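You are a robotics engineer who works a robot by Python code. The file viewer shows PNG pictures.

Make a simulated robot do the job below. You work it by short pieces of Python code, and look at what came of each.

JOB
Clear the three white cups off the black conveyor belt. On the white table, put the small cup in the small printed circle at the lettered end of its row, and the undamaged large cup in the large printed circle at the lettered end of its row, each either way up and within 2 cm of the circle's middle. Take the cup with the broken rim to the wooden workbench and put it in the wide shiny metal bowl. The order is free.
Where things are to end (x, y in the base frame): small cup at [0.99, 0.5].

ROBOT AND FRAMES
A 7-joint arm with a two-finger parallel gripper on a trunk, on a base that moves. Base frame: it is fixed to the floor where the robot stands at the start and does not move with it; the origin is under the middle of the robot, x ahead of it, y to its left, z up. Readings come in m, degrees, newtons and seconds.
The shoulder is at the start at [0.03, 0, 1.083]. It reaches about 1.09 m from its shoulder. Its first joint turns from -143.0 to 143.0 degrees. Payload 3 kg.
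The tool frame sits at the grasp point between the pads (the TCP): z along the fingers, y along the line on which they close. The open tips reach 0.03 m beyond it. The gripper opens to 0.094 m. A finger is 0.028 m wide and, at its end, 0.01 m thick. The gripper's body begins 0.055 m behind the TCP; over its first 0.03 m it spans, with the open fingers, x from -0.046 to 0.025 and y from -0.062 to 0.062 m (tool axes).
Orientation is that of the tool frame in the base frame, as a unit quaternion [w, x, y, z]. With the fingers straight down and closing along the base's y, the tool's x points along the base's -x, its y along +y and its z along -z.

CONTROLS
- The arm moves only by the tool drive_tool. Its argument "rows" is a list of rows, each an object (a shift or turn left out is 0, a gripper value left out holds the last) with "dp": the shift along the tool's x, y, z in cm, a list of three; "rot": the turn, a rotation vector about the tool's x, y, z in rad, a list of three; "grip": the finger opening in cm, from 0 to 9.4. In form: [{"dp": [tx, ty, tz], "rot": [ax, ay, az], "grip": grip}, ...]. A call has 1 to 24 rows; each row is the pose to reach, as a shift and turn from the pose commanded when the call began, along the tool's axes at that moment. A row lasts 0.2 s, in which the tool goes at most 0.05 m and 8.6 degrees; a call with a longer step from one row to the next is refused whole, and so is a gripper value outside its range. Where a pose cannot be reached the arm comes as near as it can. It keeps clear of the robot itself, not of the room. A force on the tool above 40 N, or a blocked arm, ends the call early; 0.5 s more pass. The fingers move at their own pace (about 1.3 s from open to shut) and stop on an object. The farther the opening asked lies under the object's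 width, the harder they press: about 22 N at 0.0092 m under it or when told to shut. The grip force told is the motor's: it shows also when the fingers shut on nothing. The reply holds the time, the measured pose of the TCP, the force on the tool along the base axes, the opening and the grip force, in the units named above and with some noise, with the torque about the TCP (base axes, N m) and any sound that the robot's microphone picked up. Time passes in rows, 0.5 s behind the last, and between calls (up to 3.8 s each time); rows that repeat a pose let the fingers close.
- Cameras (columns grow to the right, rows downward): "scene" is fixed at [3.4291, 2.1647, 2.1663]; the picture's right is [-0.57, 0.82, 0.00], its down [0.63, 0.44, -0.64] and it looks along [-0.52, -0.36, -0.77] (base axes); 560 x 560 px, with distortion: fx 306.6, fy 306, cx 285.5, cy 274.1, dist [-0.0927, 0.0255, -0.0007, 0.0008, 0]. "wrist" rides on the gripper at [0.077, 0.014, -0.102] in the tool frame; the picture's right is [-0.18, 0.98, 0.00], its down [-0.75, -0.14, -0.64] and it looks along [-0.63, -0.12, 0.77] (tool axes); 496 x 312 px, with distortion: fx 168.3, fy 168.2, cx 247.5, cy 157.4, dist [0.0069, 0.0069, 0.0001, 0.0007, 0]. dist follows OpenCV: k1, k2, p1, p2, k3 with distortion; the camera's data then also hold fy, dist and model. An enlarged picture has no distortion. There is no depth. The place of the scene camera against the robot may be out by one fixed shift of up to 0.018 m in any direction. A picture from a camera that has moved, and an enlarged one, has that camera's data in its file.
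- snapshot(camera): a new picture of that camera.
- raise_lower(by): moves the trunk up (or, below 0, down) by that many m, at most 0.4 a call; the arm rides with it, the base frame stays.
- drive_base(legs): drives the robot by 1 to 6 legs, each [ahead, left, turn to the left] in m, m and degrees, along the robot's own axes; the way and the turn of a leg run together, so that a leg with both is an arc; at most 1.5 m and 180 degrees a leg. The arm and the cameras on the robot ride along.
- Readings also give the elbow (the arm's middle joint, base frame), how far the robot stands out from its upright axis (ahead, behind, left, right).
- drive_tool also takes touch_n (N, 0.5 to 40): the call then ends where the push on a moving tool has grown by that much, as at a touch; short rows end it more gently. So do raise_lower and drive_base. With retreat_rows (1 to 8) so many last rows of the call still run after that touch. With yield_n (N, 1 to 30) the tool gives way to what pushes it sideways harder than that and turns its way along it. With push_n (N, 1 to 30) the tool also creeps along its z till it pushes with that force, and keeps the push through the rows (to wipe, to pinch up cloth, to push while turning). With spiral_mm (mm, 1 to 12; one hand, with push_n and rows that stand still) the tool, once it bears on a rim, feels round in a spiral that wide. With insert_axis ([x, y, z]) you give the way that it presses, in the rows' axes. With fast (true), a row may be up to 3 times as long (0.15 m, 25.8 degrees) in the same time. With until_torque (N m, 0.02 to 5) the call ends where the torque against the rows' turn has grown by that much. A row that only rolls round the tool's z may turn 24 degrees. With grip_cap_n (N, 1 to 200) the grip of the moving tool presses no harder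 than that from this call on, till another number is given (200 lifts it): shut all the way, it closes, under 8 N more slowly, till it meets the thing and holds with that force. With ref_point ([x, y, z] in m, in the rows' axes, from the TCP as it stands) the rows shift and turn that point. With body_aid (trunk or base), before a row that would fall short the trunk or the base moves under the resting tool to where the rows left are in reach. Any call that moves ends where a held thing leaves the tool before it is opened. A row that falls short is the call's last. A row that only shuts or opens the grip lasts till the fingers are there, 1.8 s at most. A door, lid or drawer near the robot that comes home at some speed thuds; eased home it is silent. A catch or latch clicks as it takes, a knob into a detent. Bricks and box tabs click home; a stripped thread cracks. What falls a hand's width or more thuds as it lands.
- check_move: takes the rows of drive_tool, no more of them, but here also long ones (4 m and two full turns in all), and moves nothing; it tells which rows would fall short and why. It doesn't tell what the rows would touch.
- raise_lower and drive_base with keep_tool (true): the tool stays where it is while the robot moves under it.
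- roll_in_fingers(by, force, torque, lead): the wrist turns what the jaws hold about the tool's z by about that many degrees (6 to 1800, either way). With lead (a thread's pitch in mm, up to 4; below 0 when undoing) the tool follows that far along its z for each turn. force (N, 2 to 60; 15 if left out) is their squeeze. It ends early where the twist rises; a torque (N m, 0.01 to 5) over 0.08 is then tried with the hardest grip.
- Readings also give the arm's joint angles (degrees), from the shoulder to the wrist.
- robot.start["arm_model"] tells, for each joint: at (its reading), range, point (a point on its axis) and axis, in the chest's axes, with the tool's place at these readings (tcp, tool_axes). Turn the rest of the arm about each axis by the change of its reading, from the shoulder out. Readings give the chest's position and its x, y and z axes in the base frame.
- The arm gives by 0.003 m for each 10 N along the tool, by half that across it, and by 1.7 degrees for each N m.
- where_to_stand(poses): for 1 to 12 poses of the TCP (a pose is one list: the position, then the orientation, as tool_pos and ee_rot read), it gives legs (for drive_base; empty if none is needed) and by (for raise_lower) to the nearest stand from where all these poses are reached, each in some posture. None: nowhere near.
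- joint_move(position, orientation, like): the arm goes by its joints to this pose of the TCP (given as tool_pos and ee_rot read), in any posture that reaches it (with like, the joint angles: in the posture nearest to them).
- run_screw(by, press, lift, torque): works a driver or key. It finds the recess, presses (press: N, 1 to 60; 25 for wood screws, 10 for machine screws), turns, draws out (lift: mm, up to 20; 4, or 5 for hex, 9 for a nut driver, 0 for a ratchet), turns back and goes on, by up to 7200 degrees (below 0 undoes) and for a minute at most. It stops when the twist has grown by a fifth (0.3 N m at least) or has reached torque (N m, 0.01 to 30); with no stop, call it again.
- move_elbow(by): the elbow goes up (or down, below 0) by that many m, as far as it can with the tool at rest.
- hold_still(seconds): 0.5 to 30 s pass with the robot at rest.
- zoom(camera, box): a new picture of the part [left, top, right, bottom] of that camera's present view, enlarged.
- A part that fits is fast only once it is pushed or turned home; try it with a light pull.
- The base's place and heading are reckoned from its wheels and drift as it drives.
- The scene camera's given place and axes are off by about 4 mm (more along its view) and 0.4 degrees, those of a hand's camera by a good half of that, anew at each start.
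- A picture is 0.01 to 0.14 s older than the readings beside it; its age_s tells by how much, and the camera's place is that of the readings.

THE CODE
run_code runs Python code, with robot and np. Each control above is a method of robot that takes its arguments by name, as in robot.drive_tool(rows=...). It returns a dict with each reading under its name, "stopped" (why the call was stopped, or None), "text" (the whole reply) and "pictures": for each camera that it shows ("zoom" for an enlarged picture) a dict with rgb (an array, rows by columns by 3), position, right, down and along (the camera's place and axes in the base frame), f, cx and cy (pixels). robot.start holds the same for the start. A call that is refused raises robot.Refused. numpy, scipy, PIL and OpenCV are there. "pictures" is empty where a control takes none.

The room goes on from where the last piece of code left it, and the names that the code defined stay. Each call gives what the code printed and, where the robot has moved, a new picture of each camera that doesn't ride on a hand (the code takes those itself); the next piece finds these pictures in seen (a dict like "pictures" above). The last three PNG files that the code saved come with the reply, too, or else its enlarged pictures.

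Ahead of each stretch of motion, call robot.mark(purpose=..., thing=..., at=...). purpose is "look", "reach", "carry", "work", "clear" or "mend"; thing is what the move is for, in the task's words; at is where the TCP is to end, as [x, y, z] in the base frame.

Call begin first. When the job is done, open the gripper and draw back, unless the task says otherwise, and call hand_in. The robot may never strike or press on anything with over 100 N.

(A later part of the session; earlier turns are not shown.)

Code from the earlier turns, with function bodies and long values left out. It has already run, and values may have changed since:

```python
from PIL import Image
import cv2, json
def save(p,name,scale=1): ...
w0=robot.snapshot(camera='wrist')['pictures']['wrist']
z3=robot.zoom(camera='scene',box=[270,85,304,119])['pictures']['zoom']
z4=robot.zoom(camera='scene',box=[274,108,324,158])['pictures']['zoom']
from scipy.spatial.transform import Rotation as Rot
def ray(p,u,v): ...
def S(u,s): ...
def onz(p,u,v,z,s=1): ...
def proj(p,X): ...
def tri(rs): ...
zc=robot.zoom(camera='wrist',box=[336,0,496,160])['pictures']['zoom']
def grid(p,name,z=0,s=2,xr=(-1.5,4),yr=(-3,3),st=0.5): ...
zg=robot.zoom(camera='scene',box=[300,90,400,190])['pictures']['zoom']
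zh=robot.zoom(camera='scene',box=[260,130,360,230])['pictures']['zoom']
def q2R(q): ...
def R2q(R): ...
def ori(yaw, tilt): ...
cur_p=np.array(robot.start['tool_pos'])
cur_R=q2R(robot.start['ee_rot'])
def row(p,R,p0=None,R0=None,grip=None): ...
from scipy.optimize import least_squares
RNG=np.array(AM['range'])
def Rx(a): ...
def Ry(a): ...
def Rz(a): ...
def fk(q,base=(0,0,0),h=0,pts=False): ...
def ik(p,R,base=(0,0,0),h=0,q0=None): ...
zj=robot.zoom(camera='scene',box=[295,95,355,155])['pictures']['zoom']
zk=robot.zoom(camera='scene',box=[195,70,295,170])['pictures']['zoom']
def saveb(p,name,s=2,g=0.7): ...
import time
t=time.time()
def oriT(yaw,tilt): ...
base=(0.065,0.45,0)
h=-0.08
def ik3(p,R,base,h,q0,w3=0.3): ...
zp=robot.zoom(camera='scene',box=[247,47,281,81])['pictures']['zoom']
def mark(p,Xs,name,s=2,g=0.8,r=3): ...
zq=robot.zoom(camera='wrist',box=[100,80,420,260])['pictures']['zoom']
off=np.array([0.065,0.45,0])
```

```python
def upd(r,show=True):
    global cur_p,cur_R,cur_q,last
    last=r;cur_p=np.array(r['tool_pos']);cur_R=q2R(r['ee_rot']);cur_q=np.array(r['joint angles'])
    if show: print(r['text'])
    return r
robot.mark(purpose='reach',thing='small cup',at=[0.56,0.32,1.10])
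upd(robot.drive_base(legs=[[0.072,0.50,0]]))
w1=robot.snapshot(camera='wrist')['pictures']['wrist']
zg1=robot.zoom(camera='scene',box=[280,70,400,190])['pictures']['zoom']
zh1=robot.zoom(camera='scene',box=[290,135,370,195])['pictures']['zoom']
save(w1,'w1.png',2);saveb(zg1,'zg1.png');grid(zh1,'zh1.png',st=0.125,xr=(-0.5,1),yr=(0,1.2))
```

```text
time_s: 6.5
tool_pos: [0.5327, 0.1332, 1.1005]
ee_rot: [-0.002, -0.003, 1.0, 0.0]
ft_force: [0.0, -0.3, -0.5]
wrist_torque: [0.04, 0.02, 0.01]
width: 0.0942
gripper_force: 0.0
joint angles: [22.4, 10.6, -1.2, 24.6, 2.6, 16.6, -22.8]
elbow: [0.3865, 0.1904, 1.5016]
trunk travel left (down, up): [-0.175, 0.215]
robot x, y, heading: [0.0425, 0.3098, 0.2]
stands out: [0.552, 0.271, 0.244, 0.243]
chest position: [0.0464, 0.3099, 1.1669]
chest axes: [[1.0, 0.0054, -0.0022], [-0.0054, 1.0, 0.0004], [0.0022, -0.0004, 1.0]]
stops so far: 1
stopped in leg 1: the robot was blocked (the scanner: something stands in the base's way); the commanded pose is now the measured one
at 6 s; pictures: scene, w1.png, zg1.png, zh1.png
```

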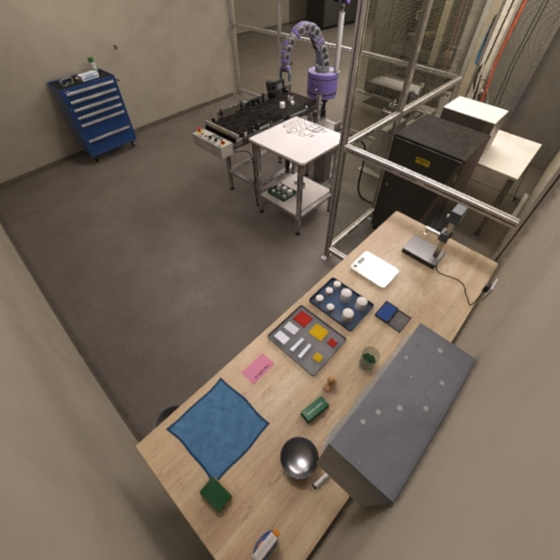

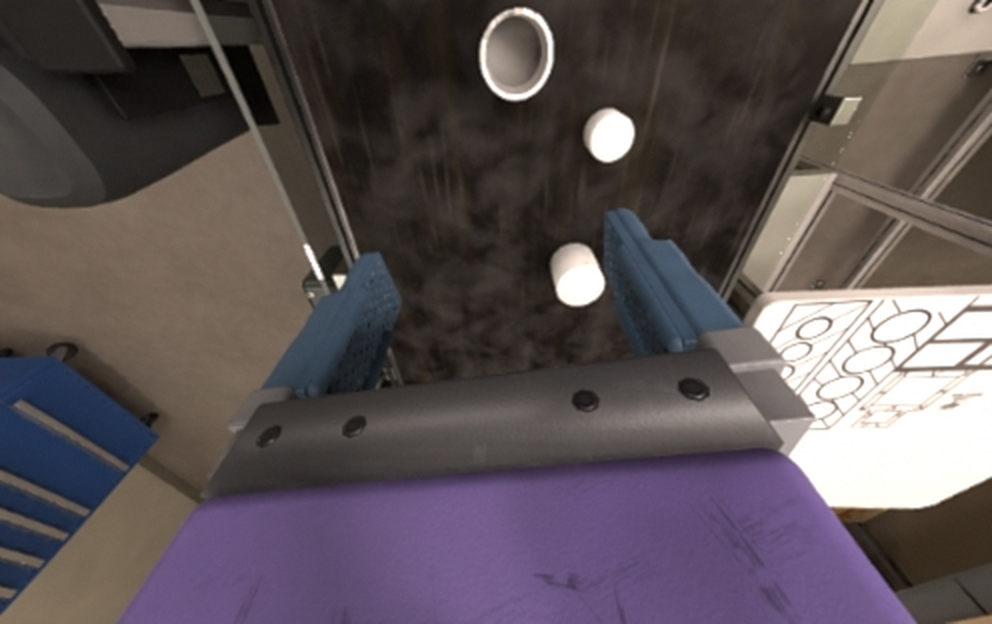

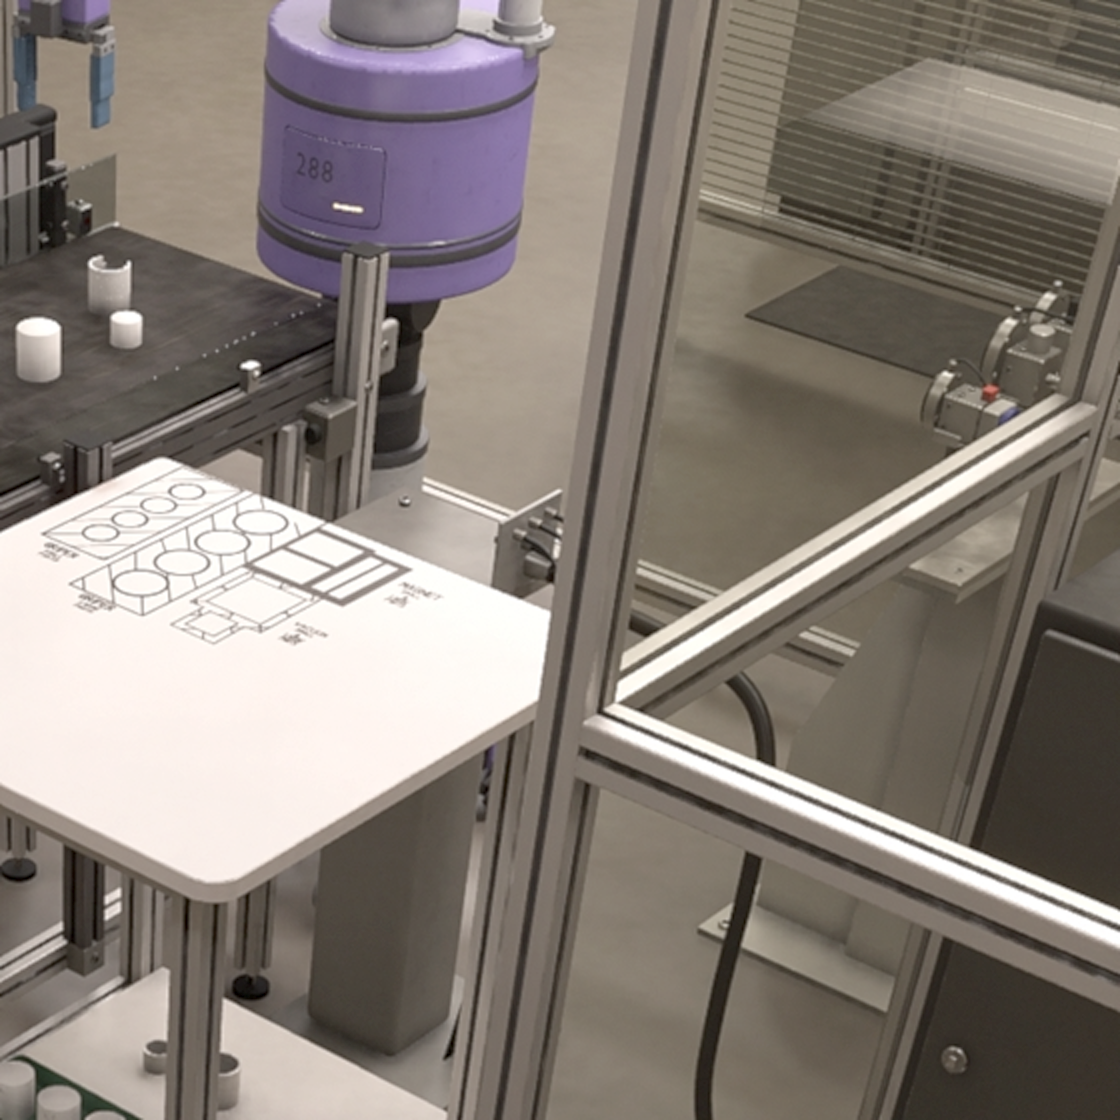

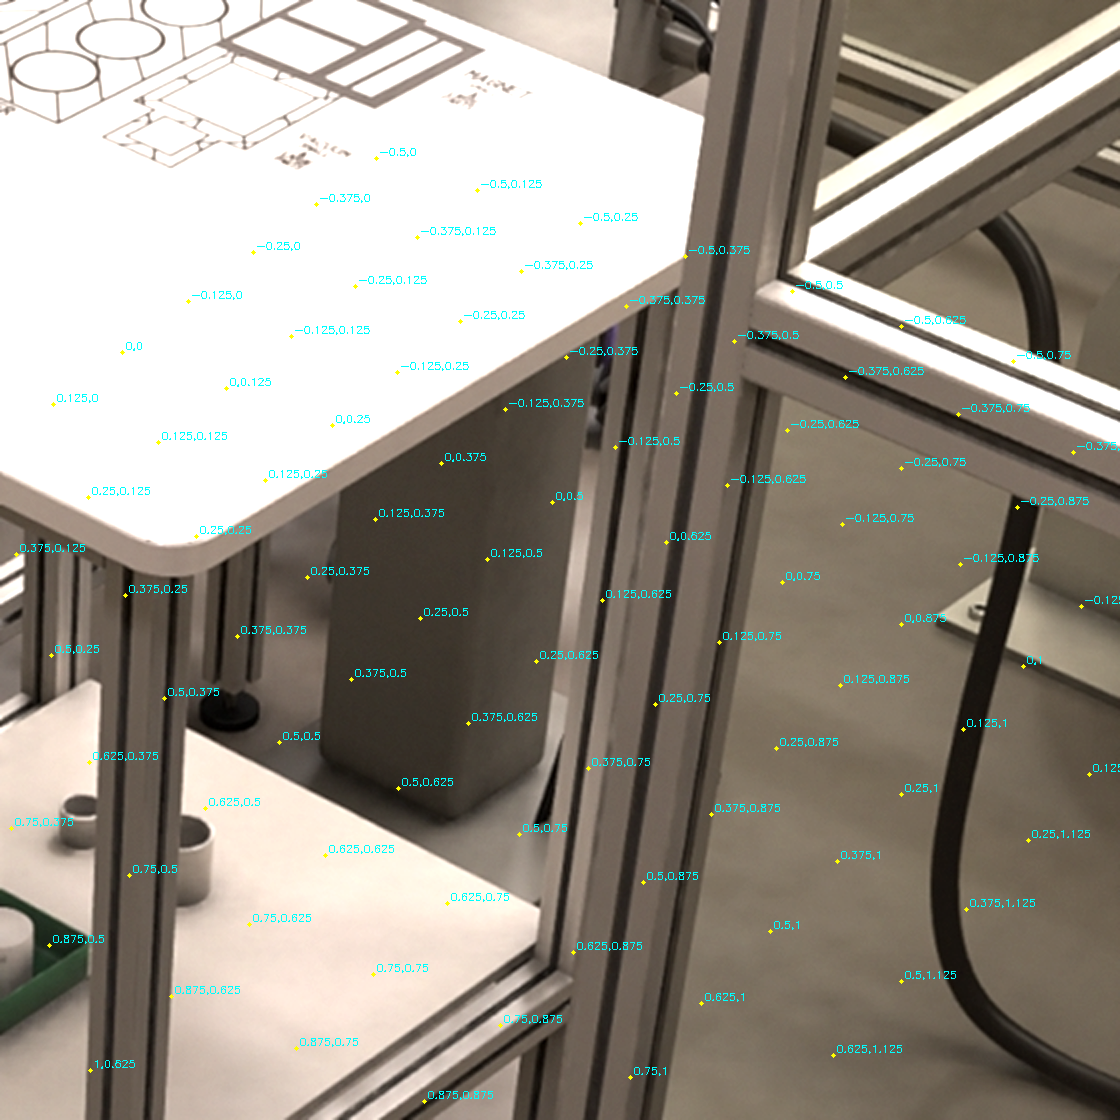

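```python
zr=robot.zoom(camera='scene',box=[298,150,342,194])['pictures']['zoom']
saveb(zr,'zr.png',g=0.55);grid(zr,'zr2.png',st=0.1,xr=(-0.3,1),yr=(0,1.2))
zs=robot.zoom(camera='wrist',box=[376,0,496,110])['pictures']['zoom'];saveb(zs,'zs.png')
for p,yaw,tilt in (([0.978,0.5,0.885],5,45),([0.978,0.5,0.885],10,50),([0.978,0.5,0.885],10,55),([0.978,0.5,0.885],10,60),([1.045,0.6,0.89],0,70),([1.0,0.6,0.89],0,45)):
    r=robot.where_to_stand(poses=[p+R2q(ori(yaw,tilt))])
    print(p,tilt,yaw,r['text'].replace('\n',' '))
```

```text
[0.978, 0.5, 0.885] 45 5 legs: [[0.675, 0.75, 0.0], [0.0, 0.0, -30.0]] by: 0.1
[0.978, 0.5, 0.885] 50 10 legs: [[0.075, 0.075, 0.0], [0.0, 0.0, 30.0]] by: 0.1
[0.978, 0.5, 0.885] 55 10 legs: [[0.075, 0.075, 0.0], [0.0, 0.0, 30.0]] by: 0.1
[0.978, 0.5, 0.885] 60 10 legs: [] by: -0.1
[1.045, 0.6, 0.89] 70 0 legs: [[0.225, 0.75, 0.0]] by: -0.1
[1.0, 0.6, 0.89] 45 0 legs: [[0.225, 0.75, 0.0]] by: 0.0
at 6 s; pictures: scene, zr.png, zr2.png, zs.png
```

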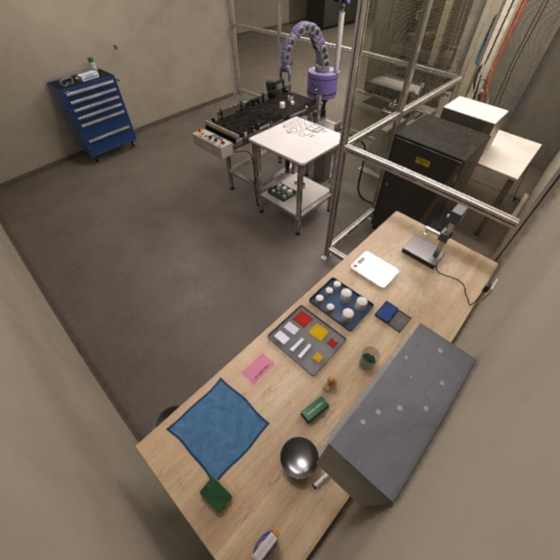

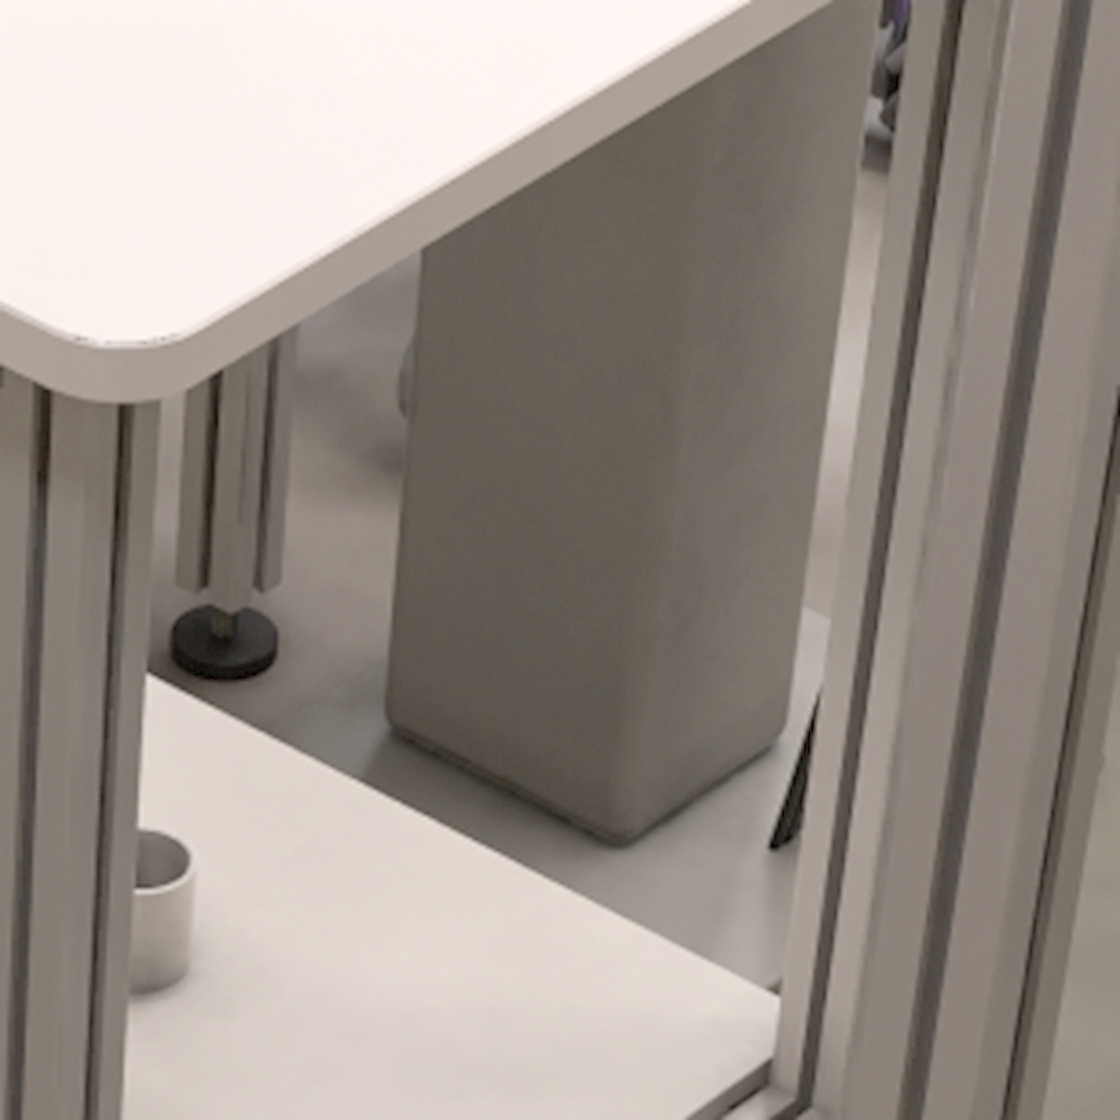

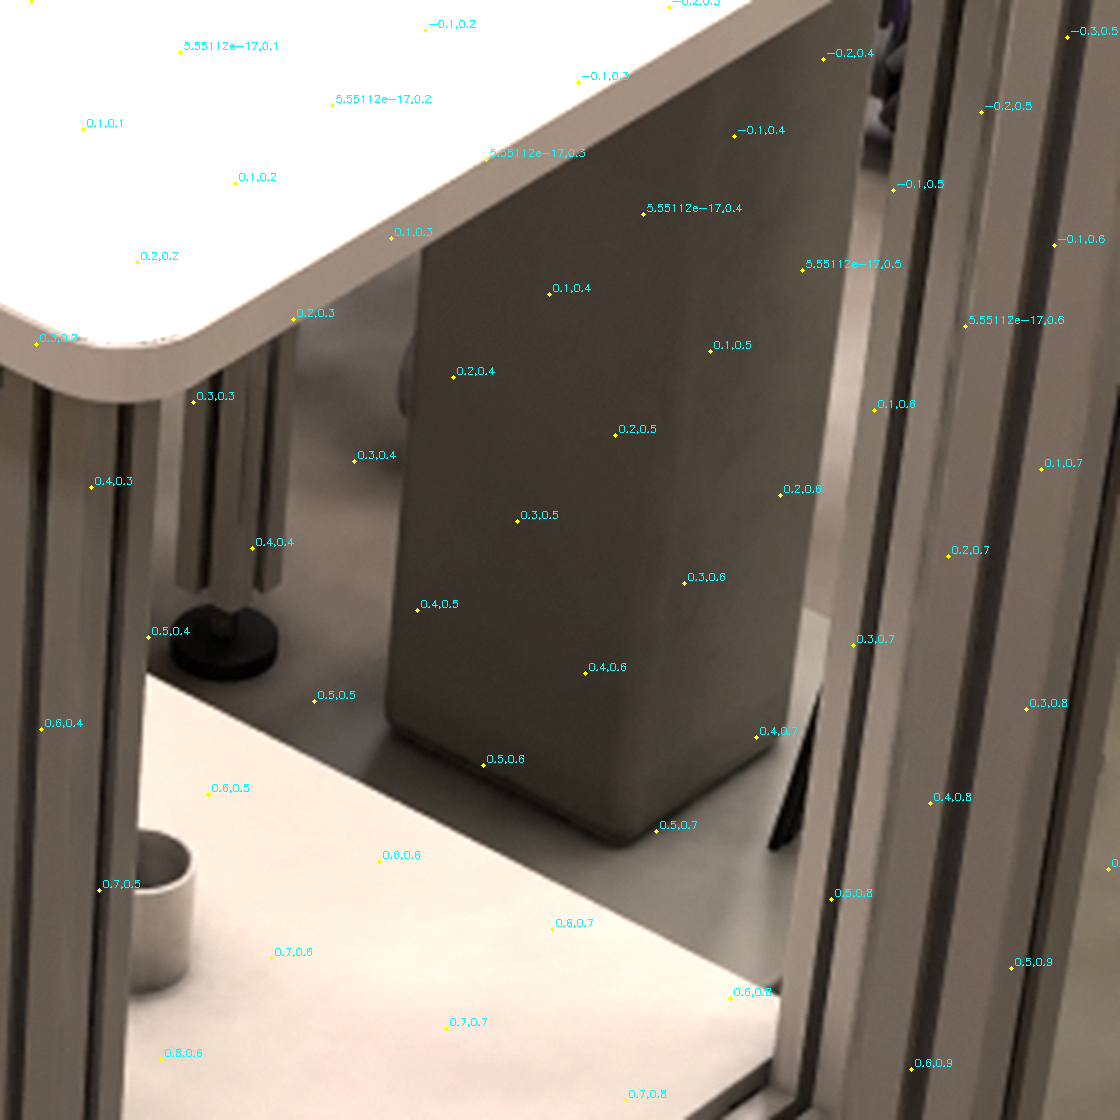

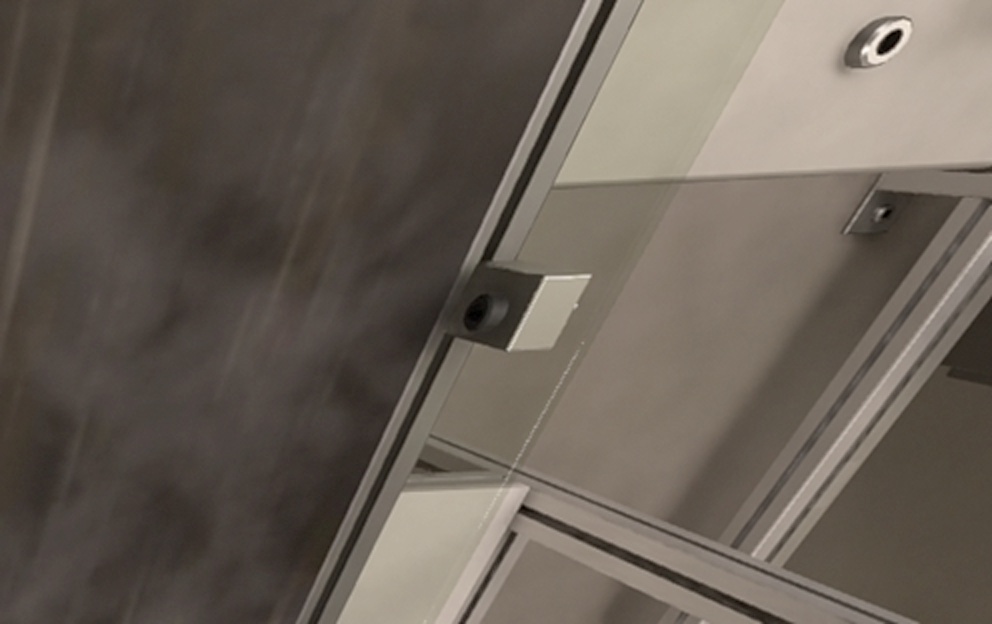

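```python
zt=robot.zoom(camera='wrist',box=[200,0,360,100])['pictures']['zoom']
zu=robot.zoom(camera='wrist',box=[248,112,328,162])['pictures']['zoom']
zv=robot.zoom(camera='scene',box=[271,55,305,89])['pictures']['zoom']
from scipy import ndimage as ndi
from scipy.spatial import ConvexHull
def contour(p,seed,thr=110):
    g=np.asarray(p['rgb']).astype(float).mean(2)
    G=cv2.resize(g,None,fx=4,fy=4,interpolation=cv2.INTER_CUBIC)
    lab,n=ndi.label(G>thr);k=lab[int(seed[1]*4),int(seed[0]*4)]
    m=ndi.binary_fill_holes(lab==k).astype(np.uint8)
    c=max(cv2.findContours(m,cv2.RETR_EXTERNAL,cv2.CHAIN_APPROX_NONE)[0],key=len)[:,0,:].astype(float)
    c=(c+0.5)/4-0.5
    return c[np.linspace(0,len(c)-1,120).astype(int)]
TH=np.linspace(0,2*np.pi,72,endpoint=False)
def circ(x,y,z,r): return np.stack([x+r*np.cos(TH),y+r*np.sin(TH),np.full_like(TH,z)],1)
def cylres(p,c,x,y,z0,r,H):
    P=proj(p,np.vstack([circ(x,y,z0,r),circ(x,y,z0+H,r)]));E=ConvexHull(P).equations
    d=(c@E[:,:2].T+E[:,2]).max(1)
    return d*((np.array([x,y,z0])-p['position'])@p['along'])/p['f']*1000
def shifted(p,d):
    q=dict(p);q['position']=np.array(p['position'])+d;return q
SC=np.array([0.003,-0.0045,0.0035])
z3c=shifted(z3,SC)
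cS=contour(zt,proj(zt,[0.545,0.24,0.875])[0]);cL=contour(zu,proj(zu,[0.68,0.205,0.895])[0]);cL0=contour(zc,(390,265))
sL=contour(z3,(213,320),130);sS=contour(z3,(357,290),130)
f=lambda x:np.r_[cylres(zu,cL,*x),cylres(zc,cL0,*x),cylres(z3c,sL,*x)]
s=least_squares(f,[0.68,0.205,0.847,0.026,0.05],x_scale=0.001);print('L',s.x,s.fun.std())
f=lambda x:np.r_[cylres(zt,cS,*x),cylres(z3c,sS,*x)]
s=least_squares(f,[0.545,0.24,0.847,0.018,0.027],x_scale=0.001);print('S',s.x,s.fun.std())
print('clamp top',tri([ray(zs,S(550,2),S(310,2)),ray(shifted(zj,SC),S(222,2),S(231,2))]))
print('table corner',tri([ray(w1,S(762,2),S(302,2)),ray(shifted(z4,SC),S(370,1.5),S(150,1.5))]))
print('large circ 4',tri([ray(w1,S(901,2),S(325,2)),ray(shifted(z4,SC),S(556,1.5),S(266.5,1.5))]))
print('small circ 4',tri([ray(w1,S(815,2),S(327,2)),ray(shifted(z4,SC),S(420.5,1.5),S(211,1.5))]))
for z in (0.88,0.89,0.9,0.91):
    a=onz(zs,545,410,z,2);b=onz(shifted(zj,SC),200,183,z,2);print(z,a,a[0]*.134+a[1]*.991,b,b[0]*.134+b[1]*.991)
saveb(zt,'zt.png');saveb(zu,'zu.png')
mark(shifted(zv,SC),[cur_p]+[cur_p+cur_R.apply(x) for x in ([0,0.052,0.03],[0,-0.052,0.03],[0,0,-0.055],[0,0,-0.135],[-0.046,0,-0.055])],'zv.png')
```

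```text
L [0.6786 0.2008 0.8542 0.0256 0.0477] 1.7956741417740663
S [0.544  0.2343 0.8515 0.0186 0.0252] 0.932667067806614
clamp top (array([0.5619, 0.4244, 0.8707]), [np.float64(0.0016577420401897697), np.float64(0.001657742040190037)])
table corner (array([0.7876, 0.444 , 0.8464]), [np.float64(0.00037233526852124995), np.float64(0.00037233526852094393)])
large circ 4 (array([0.8606, 0.63  , 0.8499]), [np.float64(0.002478398229735951), np.float64(0.0024783982297363334)])
small circ 4 (array([0.8452, 0.5224, 0.8499]), [np.float64(0.0023502791732713277), np.float64(0.00235027917327137)])
0.88 [0.5873 0.4291 0.88  ] 0.5038875533482919 [0.5345 0.3892 0.88  ] 0.4572917877907608
0.89 [0.5832 0.4203 0.89  ] 0.49465145837633884 [0.5569 0.4029 0.89  ] 0.4739096185568428
0.9 [0.5792 0.4115 0.9   ] 0.4854153634043857 [0.5794 0.4166 0.9   ] 0.4905274493229246
0.91 [0.5751 0.4027 0.91  ] 0.47617926843243263 [0.6019 0.4304 0.91  ] 0.5071452800890066
at 6 s; pictures: zt.png, zu.png, zv.png
```

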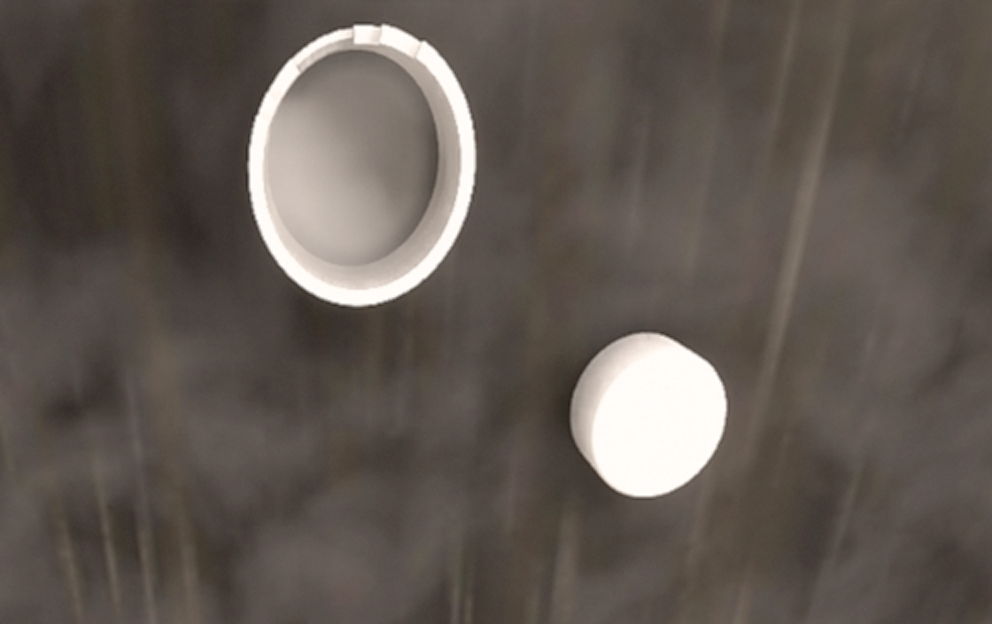

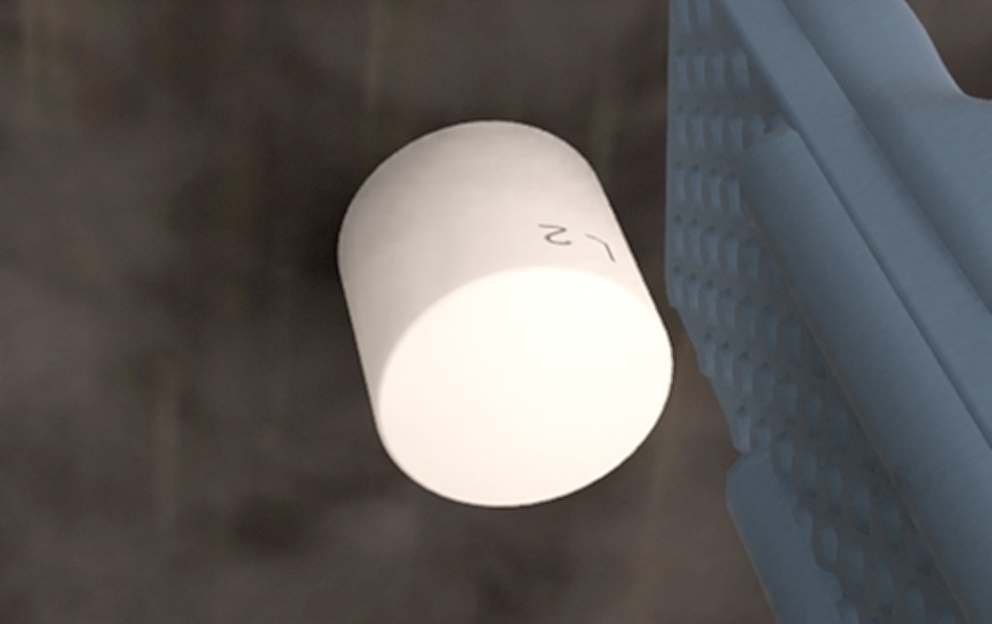

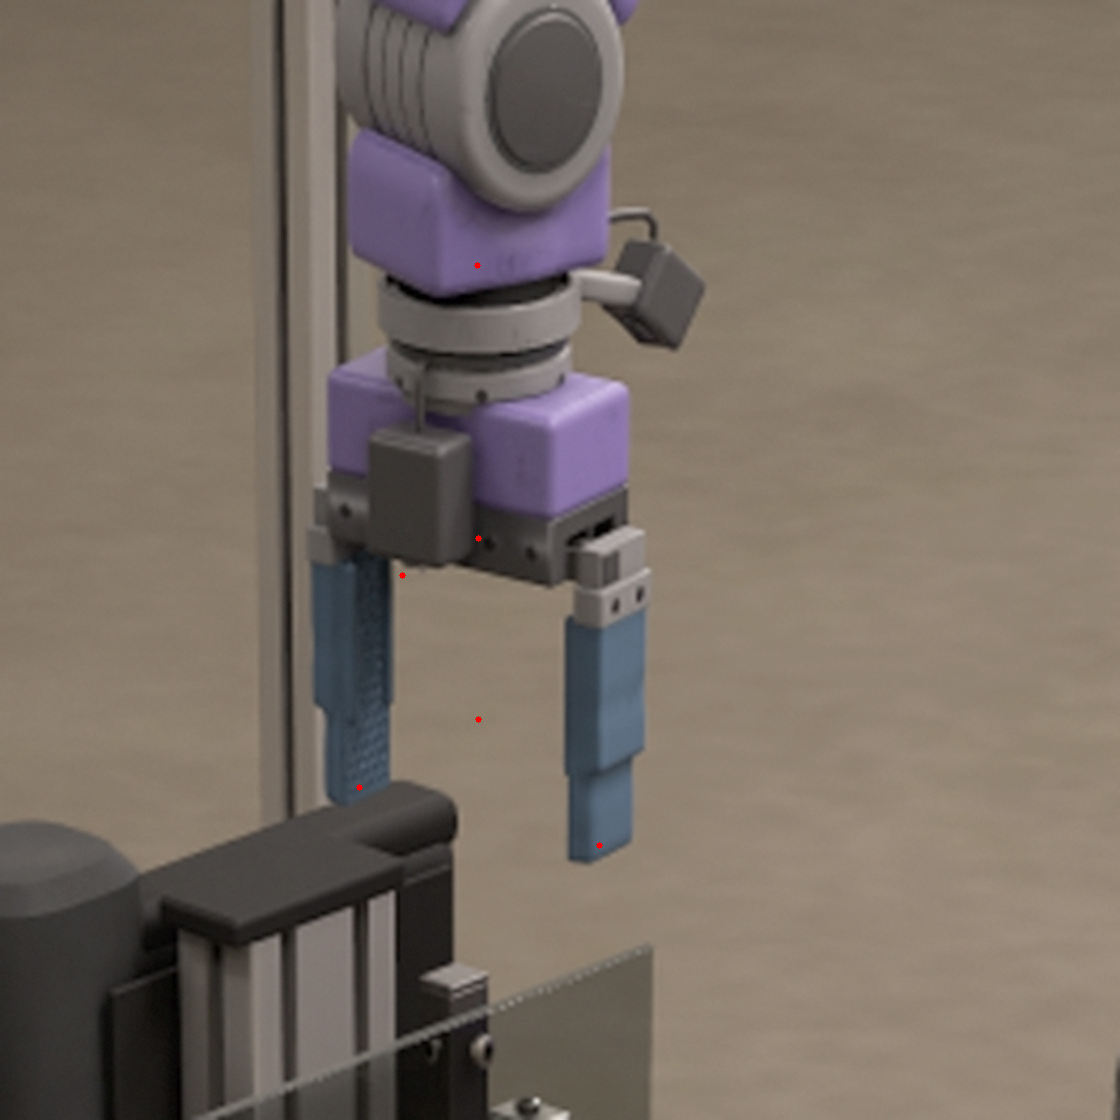

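```python
base=(0.045,0.311,-0.3)
print(fk(cur_q,base)[0],cur_p)
z4c=shifted(z4,SC)
CS=onz(z4c,262,286,0.85,1.5);CL=onz(z4c,336,377,0.85,1.5);print(CS,CL)
PS=np.array([0.543,0.235,0.85])
def hd(y): return np.array([np.cos(np.radians(y)),np.sin(np.radians(y)),0])
MID=RNG.mean(1);HALF=(RNG[:,1]-RNG[:,0])/2
def ikm(p,R,base,h,q0):
    Rm=R.as_matrix()
    def f(q):
        a,B=fk(q,base,h);return np.r_[(a-p)*1000,Rot.from_matrix(Rm.T@B).as_rotvec()*300,3*((q-MID)/HALF)**8,q[2]*0.03]
    s=least_squares(f,np.clip(q0,RNG[:,0]+.1,RNG[:,1]-.1),bounds=(RNG[:,0],RNG[:,1]));return s.x,np.linalg.norm(s.fun[:6])
for h in (0,0.1):
  for yaw in (-65,-55,-45,-35,-25):
    p=PS-0.016*hd(yaw)+[0,0,0.032]
    for q0 in ([0,15,0,32,60,-15,-160],[0,15,0,32,-120,15,0]):
        q,e=ikm(p,oriT(yaw,60),base,h,np.array(q0,float));print('pick',h,yaw,q.round(1),round(e,2))
for yaw in (-10,0,5,10,15,20,30):
    p=CS-0.016*hd(yaw)+[0,0,0.032]
    for q0 in ([-10,28,0,3,-30,5,-150],[-10,28,0,3,-150,-5,-20]):
        q,e=ikm(p,oriT(yaw,60),base,-0.14,np.array(q0,float));print('place',yaw,q.round(1),round(e,2))
```

```text
[0.5301 0.1292 1.1019] [0.5327 0.1332 1.1005]
[0.9861 0.4988 0.85  ] [1.0575 0.6    0.85  ]
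pick 0 -65 [ -20.8   23.9   -3.8   28.8   88.4  -19.2 -171.7] 0.19
pick 0 -65 [-23.   23.8  -0.4  28.9 -95.6  20.1   8. ] 0.0
pick 0 -55 [ -16.4   23.7  -12.9   31.    83.1  -17.4 -159.5] 0.06
pick 0 -55 [ -21.3   23.6   -2.7   31.3 -108.    20.7   18.1] 0.01
pick 0 -45 [ -14.    24.   -20.6   33.    74.7  -16.6 -144.7] 0.01
pick 0 -45 [ -17.6   23.8  -10.4   33.3 -114.7   20.4   30.4] 0.02
pick 0 -35 [ -13.7   24.5  -22.3   35.1   62.5  -19.2 -133.1] 0.07
pick 0 -35 [ -14.2   24.4  -19.8   35.1 -119.4   20.2   44.9] 0.07
pick 0 -25 [ -12.    25.1  -20.3   36.9   51.3  -24.3 -130.5] 0.18
pick 0 -25 [ -12.    25.1  -20.7   36.9 -128.4   24.2   49.9] 0.19
pick 0.1 -65 [ -22.3   29.6   -1.    25.    83.9  -20.2 -170. ] 0.15
pick 0.1 -65 [-23.3  29.6   0.   25.  -97.1  20.2   9.9] 0.0
pick 0.1 -55 [ -18.2   29.5   -5.1   27.2   73.8  -21.1 -160.7] 0.06
pick 0.1 -55 [ -21.7   29.4   -1.    27.3 -110.5   21.6   18.9] 0.0
pick 0.1 -45 [ -13.4   29.6   -9.8   29.1   65.5  -22.6 -153. ] 0.03
pick 0.1 -45 [ -17.2   29.5   -4.7   29.3 -119.8   23.5   26. ] 0.0
pick 0.1 -35 [  -8.1   29.9  -14.3   30.8   58.3  -24.8 -147.7] 0.01
pick 0.1 -35 [ -10.1   29.9  -11.3   30.9 -124.8   25.4   31.4] 0.01
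pick 0.1 -25 [  -0.4   30.3  -20.3   32.    53.6  -26.9 -144.8] 0.01
pick 0.1 -25 [  -0.8   30.3  -19.8   32.1 -126.9   27.1   35. ] 0.01
place -10 [ -18.1   35.    -0.9   -3.2  -42.6   13.1 -129.2] 2.83
place -10 [ -51.8   37.    25.7   -3.  -164.    -9.     5.9] 64.66
place 0 [ -13.6   31.4   -1.7    2.8  -44.     7.1 -129.7] 0.03
place 0 [ -44.9   37.    21.5   -4.  -164.    -9.7    0.1] 28.18
place 5 [  -8.2   31.    -4.3    3.6  -38.     5.5 -137.8] 0.04
place 5 [ -39.8   36.3   18.4   -3.6 -164.    -9.6   -4.7] 11.94
place 10 [   0.5   31.5   -9.     2.8  -25.7    5.4 -152.8] 0.12
place 10 [ -32.3   33.5   13.6   -0.2 -161.9   -7.3  -15.1] 0.41
place 15 [   7.9   33.1  -12.9    0.3  -11.7    6.8 -171.4] 0.48
place 15 [ -23.7   31.5    8.9    2.7 -148.5   -5.7  -33.8] 0.16
place 20 [  14.9   33.3  -17.3    0.5  -13.6    6.3 -172. ] 18.15
place 20 [ -15.9   31.2    4.8    3.2 -138.2   -6.2  -46.8] 0.07
place 30 [  -7.9   33.4    1.6   -0.5 -135.2  -10.8  -52.8] 0.18
place 30 [  -7.9   33.4    1.6   -0.5 -135.2  -10.8  -52.8] 0.18
at 6 s; pictures: none, as the robot has not moved
```

```python
from scipy.spatial.transform import RotationSpline, Slerp
from scipy.interpolate import PchipInterpolator
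def path(wps,vmax=0.04,wmax=7.0,p0=None,R0=None,minrows=3):
    p0=cur_p if p0 is None else p0; R0=cur_R if R0 is None else R0
    P=np.array([p0]+[w[0] for w in wps],float);Rs=Rot.concatenate([R0]+[w[1] for w in wps])
    seg=[max(np.linalg.norm(P[i+1]-P[i])/vmax,np.degrees((Rs[i].inv()*Rs[i+1]).magnitude())/wmax,1e-3) for i in range(len(P)-1)]
    T=np.r_[0,np.cumsum(seg)];fp=PchipInterpolator(T,P);fr=Slerp(T,Rs)
    tt=np.linspace(0,T[-1],400);pp=fp(tt);rr=fr(tt)
    c=np.r_[0,np.cumsum(np.maximum(np.linalg.norm(np.diff(pp,axis=0),axis=1)/vmax,np.degrees((rr[:-1].inv()*rr[1:]).magnitude())/wmax)+1e-9)]
    n=minrows
    while True:
        w=np.array([min(1,(i+1)/2.2,(n-i)/2.6) for i in range(n)])
        if w.sum()>=c[-1]:break
        n+=1
    ts=np.clip(np.interp(np.cumsum(w)/w.sum()*c[-1],c,tt),0,T[-1])
    return [(fp(t),fr(t)) for t in ts]
def mkrows(ps,grip=None): return [row(p,R,grip=grip) for p,R in ps]
def go(wps,grip=None,vmax=0.04,wmax=7.0,minrows=3,check=True,**kw):
    rows=mkrows(path(wps,vmax,wmax,minrows=minrows),grip)
    assert len(rows)<=24,len(rows)
    if check:
        t=robot.check_move(rows=rows)['text']
        if 'every row' not in t: print('NOT MOVED:',t);return None
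    return upd(robot.drive_tool(rows=rows,**kw))
base=(0.046,0.312,0)
for yaw in (-55,-45,-35):
    p=PS-0.015*hd(yaw)+[0,0,0.033]
    q,e=ikm(p,ori(yaw,55),base,0,np.array([0,15,0,32,60,-15,0.]));print('pick',yaw,q.round(1),round(e,2));print(fk(q,base,0,True)[2][-7:].round(3))
    print(robot.check_move(rows=mkrows(path([(p+[0,0,0.07]-0.02*hd(yaw),ori(yaw,55)),(p,ori(yaw,55))])))['text'])
for tilt in (53,55,57):
  for yaw in (0,6,11):
    p=np.array([0.989,0.4995,0.883])-0.015*hd(yaw)
    q,e=ikm(p,ori(yaw,tilt),base,-0.13,np.array([-10,28,0,3,0,5,0.]));print('place',tilt,yaw,q.round(1),round(e,2))
    print(robot.check_move(rows=[row(PS+[0,0,0.033],ori(-45,tilt)),row(PS+[0,0,0.13],ori(-45,tilt)),row(p+[0,0,0.13],ori(yaw,tilt))])['text'])
```

```text
pick -55 [-18.8  22.4  -2.2  31.8  68.1 -19.2  17.2] 0.01
[[0.452 0.455 1.238]
 [0.437 0.447 1.172]
 [0.424 0.439 1.113]
 [0.425 0.415 1.049]
 [0.443 0.378 0.995]
 [0.471 0.338 0.96 ]
 [0.534 0.247 0.883]]
every row is in reach
pick -45 [-15.4  22.5  -9.2  33.7  59.3 -19.1  29.5] 0.03
[[0.432 0.466 1.226]
 [0.413 0.445 1.164]
 [0.396 0.427 1.109]
 [0.398 0.396 1.048]
 [0.419 0.359 0.995]
 [0.454 0.324 0.96 ]
 [0.532 0.246 0.883]]
would fall short: row 8, 9, 10, 11, 12 (row 8: joint 4 at its end (1 is at the shoulder); short by 0.01 m and 3.0 degrees; another posture of the arm reaches the last pose; with body_aid the robot looks for a place from which the rows are in reach)
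pick -35 [-12.6  22.9 -15.6  35.5  50.9 -20.2  41.4] 0.09
[[0.411 0.473 1.208]
 [0.39  0.439 1.152]
 [0.372 0.41  1.103]
 [0.374 0.372 1.046]
 [0.4   0.335 0.995]
 [0.44  0.307 0.96 ]
 [0.531 0.244 0.883]]
would fall short: row 7, 8, 9, 10, 11, 12, 13 (row 7: joint 4 at its end (1 is at the shoulder); short by 0.019 m and 6.0 degrees; another posture of the arm reaches the last pose; with body_aid the robot looks for a place from which the rows are in reach)
place 53 0 [-14.7  34.8  -0.4  -3.7 -19.6  13.2  24.6] 4.82
would fall short: row 3 (row 3: the arm can't take that pose from this posture; short by 0.008 m and 1.0 degrees; no clear posture reaches the last pose from here; it does with the base 0.1 m ahead and 0.0 to the left; it does with the tool turned by [9.0, 0.0, 12.0] degrees about the base axes; with body_aid the robot looks for a place from which the rows are in reach)
place 53 6 [-13.1  34.5  -0.2  -3.2 -10.1  12.3  12.5] 1.28
would fall short: row 3 (row 3: joint 5 at its end (1 is at the shoulder); short by 0.005 m and 0.0 degrees; the last pose is in reach with the trunk moved by -0.05 m; with body_aid the robot looks for a place from which the rows are in reach)
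place 53 11 [-11.8  34.1  -0.   -2.6  -1.1  11.6   1.4] 0.5
would fall short: row 3 (row 3: joint 5 at its end (1 is at the shoulder); short by 0.012 m and 1.0 degrees; another posture of the arm reaches the last pose; with body_aid the robot looks for a place from which the rows are in reach)
place 55 0 [-14.8  34.7  -0.4  -3.1 -22.   12.1  26.9] 1.35
would fall short: row 3 (row 3: the arm can't take that pose from this posture; short by 0.003 m and 0.0 degrees; the last pose is in reach with the trunk moved by -0.05 m; with body_aid the robot looks for a place from which the rows are in reach)
place 55 6 [-13.2  33.1  -0.2  -0.5 -13.1   9.5  15.9] 0.11
every row is in reach
place 55 11 [-11.8  32.7  -0.    0.2  -1.5   8.8   1.8] 0.08
would fall short: row 3 (row 3: joint 5 at its end (1 is at the shoulder); short by 0.007 m and 1.0 degrees; another posture of the arm reaches the last pose; with body_aid the robot looks for a place from which the rows are in reach)
place 57 0 [-14.9  33.4  -0.4  -0.7 -27.9   9.8  33.3] 0.15
every row is in reach
place 57 6 [-13.2  32.3  -0.2   1.3 -17.1   7.4  20.1] 0.05
every row is in reach
place 57 11 [-11.8  32.   -0.    1.7  -2.    6.7   2.3] 0.04
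every row is in reach
at 6 s; pictures: scene
```

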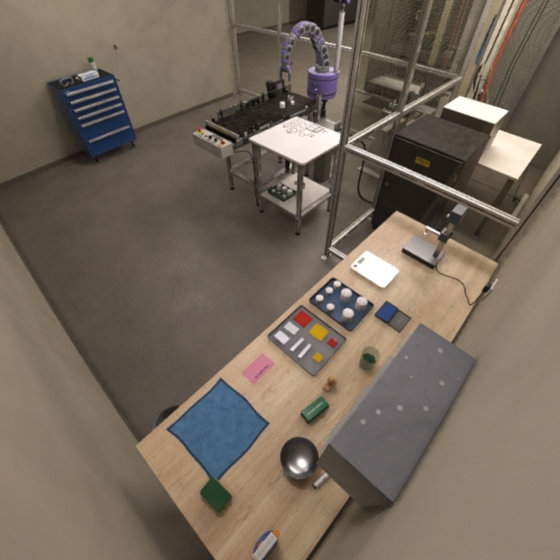

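```python
TS=56;YS=-56
GS=PS-0.015*hd(YS)+[0,0,0.033]
robot.mark(purpose='reach',thing='small cup',at=GS.tolist())
go([(GS+[0,0,0.05]-0.012*hd(YS),ori(YS,TS))],grip=6.6)
w2=robot.snapshot(camera='wrist')['pictures']['wrist']
zw2=robot.zoom(camera='wrist',box=[148,30,348,156])['pictures']['zoom']
zs2=robot.zoom(camera='scene',box=[270,65,330,125])['pictures']['zoom']
save(w2,'w2.png',2);mark(zw2,np.vstack([circ(*PS,0.018),circ(PS[0],PS[1],0.876,0.018)])[::3],'zw2.png',r=2);saveb(zs2,'zs2.png')
```

```text
time_s: 9.6
tool_pos: [0.5269, 0.2598, 0.9311]
ee_rot: [0.413, 0.416, 0.779, -0.222]
ft_force: [0.0, -0.3, 0.8]
wrist_torque: [-0.02, 0.0, 0.0]
width: 0.0659
gripper_force: 0.2
joint angles: [-17.5, 19.9, -14.9, 32.7, 87.1, -13.5, 17.1]
elbow: [0.4014, 0.5108, 1.2723]
joints allow a turn about the tool's z of: [190.0, -190.0]
trunk travel left (down, up): [-0.175, 0.215]
robot x, y, heading: [0.0426, 0.3098, 0.2]
stands out: [0.538, 0.271, 0.279, 0.243]
chest position: [0.0451, 0.3122, 1.168]
chest axes: [[1.0, 0.0054, -0.0022], [-0.0055, 1.0, -0.0019], [0.0022, 0.0019, 1.0]]
stops so far: 1
at 10 s; pictures: scene, w2.png, zw2.png, zs2.png
```

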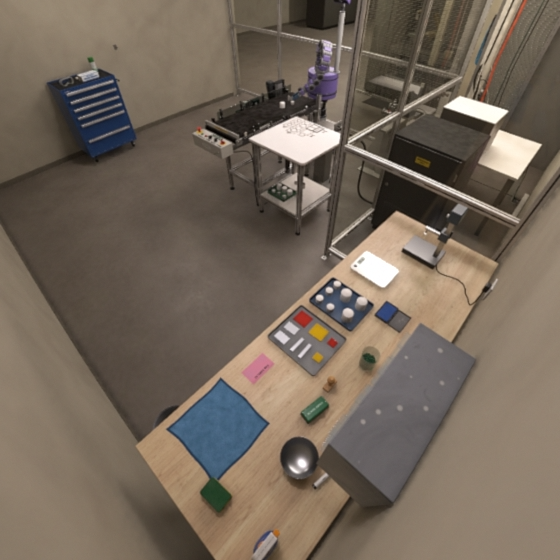

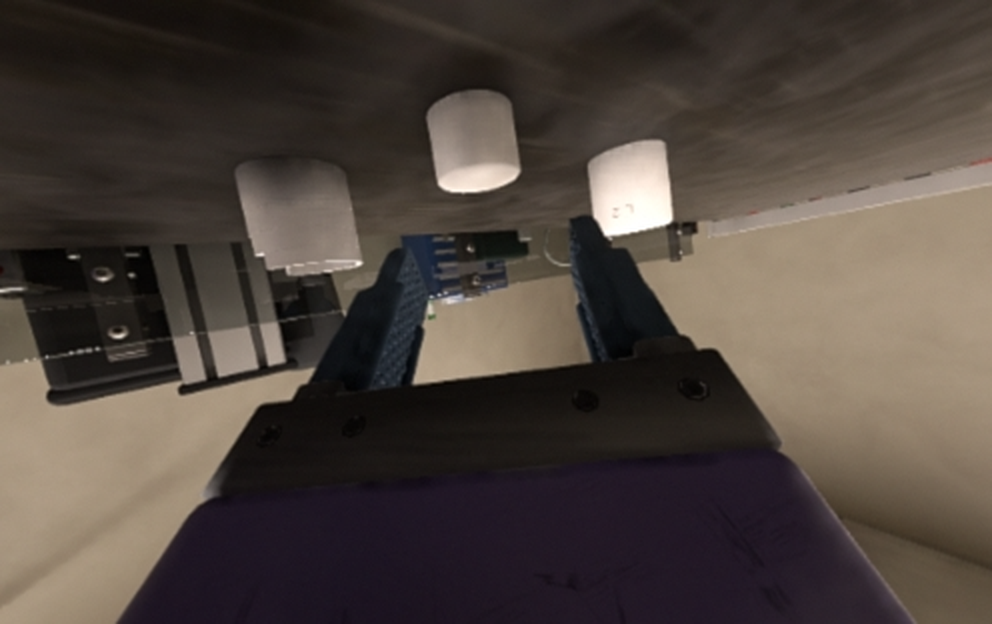

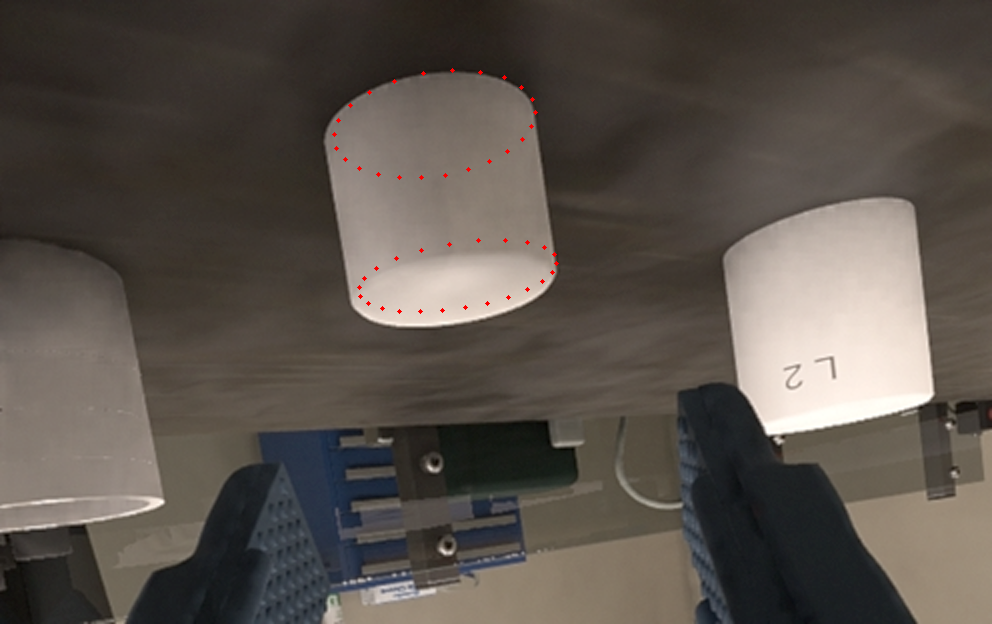

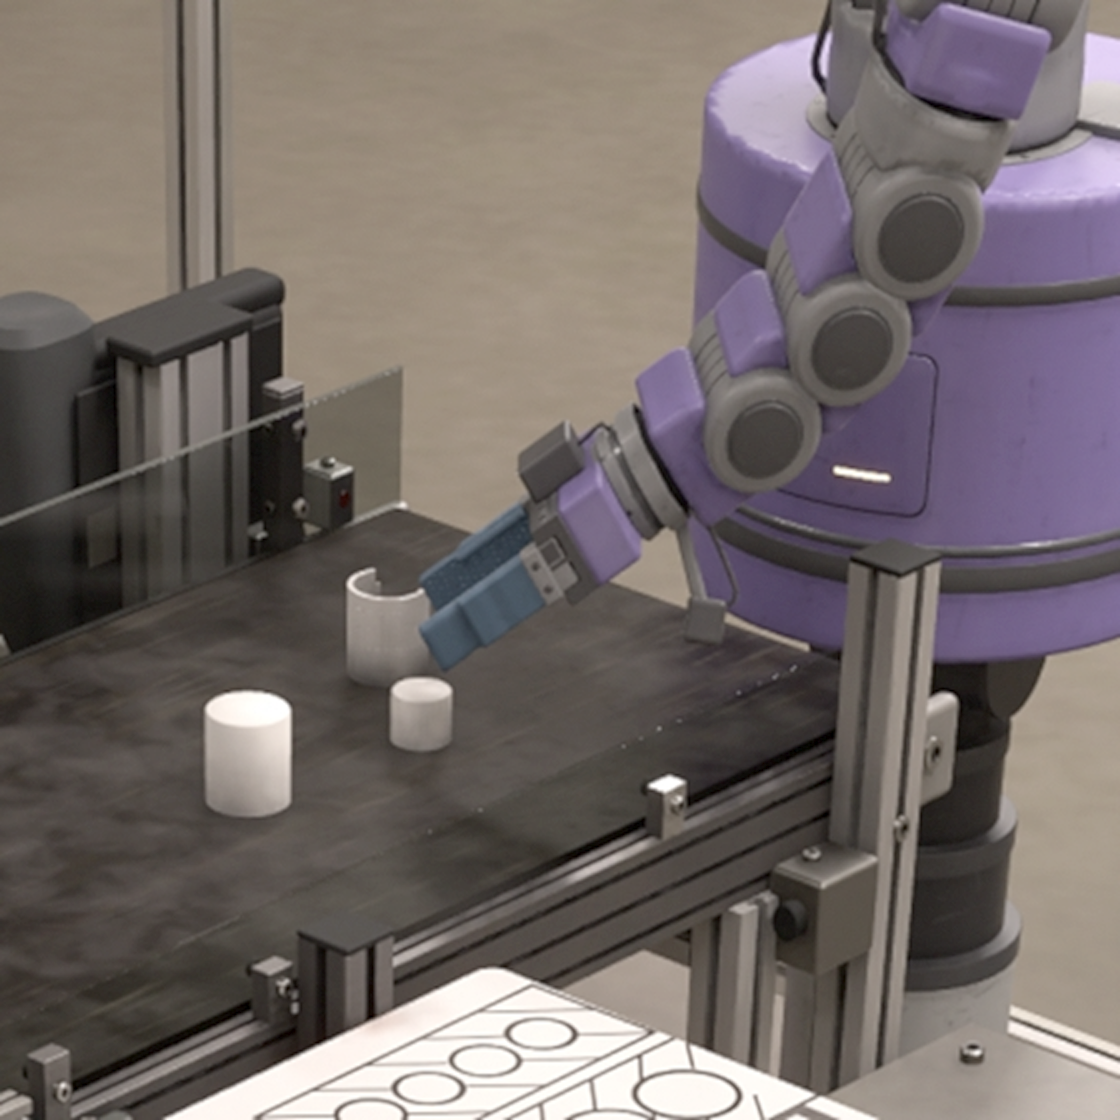

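```python
cS2=contour(zw2,(220,110),85)
f=lambda x:np.r_[cylres(zt,cS,*x),cylres(zw2,cS2,*x)]
s=least_squares(f,[0.543,0.235,0.85,0.018,0.027],x_scale=0.001);print('S',s.x,s.fun.std());XS=s.x
assert s.fun.std()<1 and np.linalg.norm(XS[:3]-PS)<0.005
PS=XS[:3].copy()
GS=PS-0.015*hd(YS)+[0,0,0.0325]
r=go([(GS,ori(YS,TS))],grip=6.6,vmax=0.02)
if r and not r['stopped']:
    upd(robot.drive_tool(rows=[{'grip':2.4}],grip_cap_n=16))
w3=robot.zoom(camera='wrist',box=[148,70,348,196])['pictures']['zoom']
zs3=robot.zoom(camera='scene',box=[276,80,316,120])['pictures']['zoom']
saveb(w3,'w3.png');saveb(zs3,'zs3.png');print(GS)
```

```text
S [0.543  0.2336 0.8537 0.0188 0.0248] 1.2717126491018778
Traceback (most recent call last):
  File "code19", line 5, in <module>
    assert s.fun.std()<1 and np.linalg.norm(XS[:3]-PS)<0.005
           ^^^^^^^^^^^^^^^^^^^^^^^^^^^^^^^^^^^^^^^^^^^^^^^^^
AssertionError
at 10 s; pictures: none, as the robot has not moved
```

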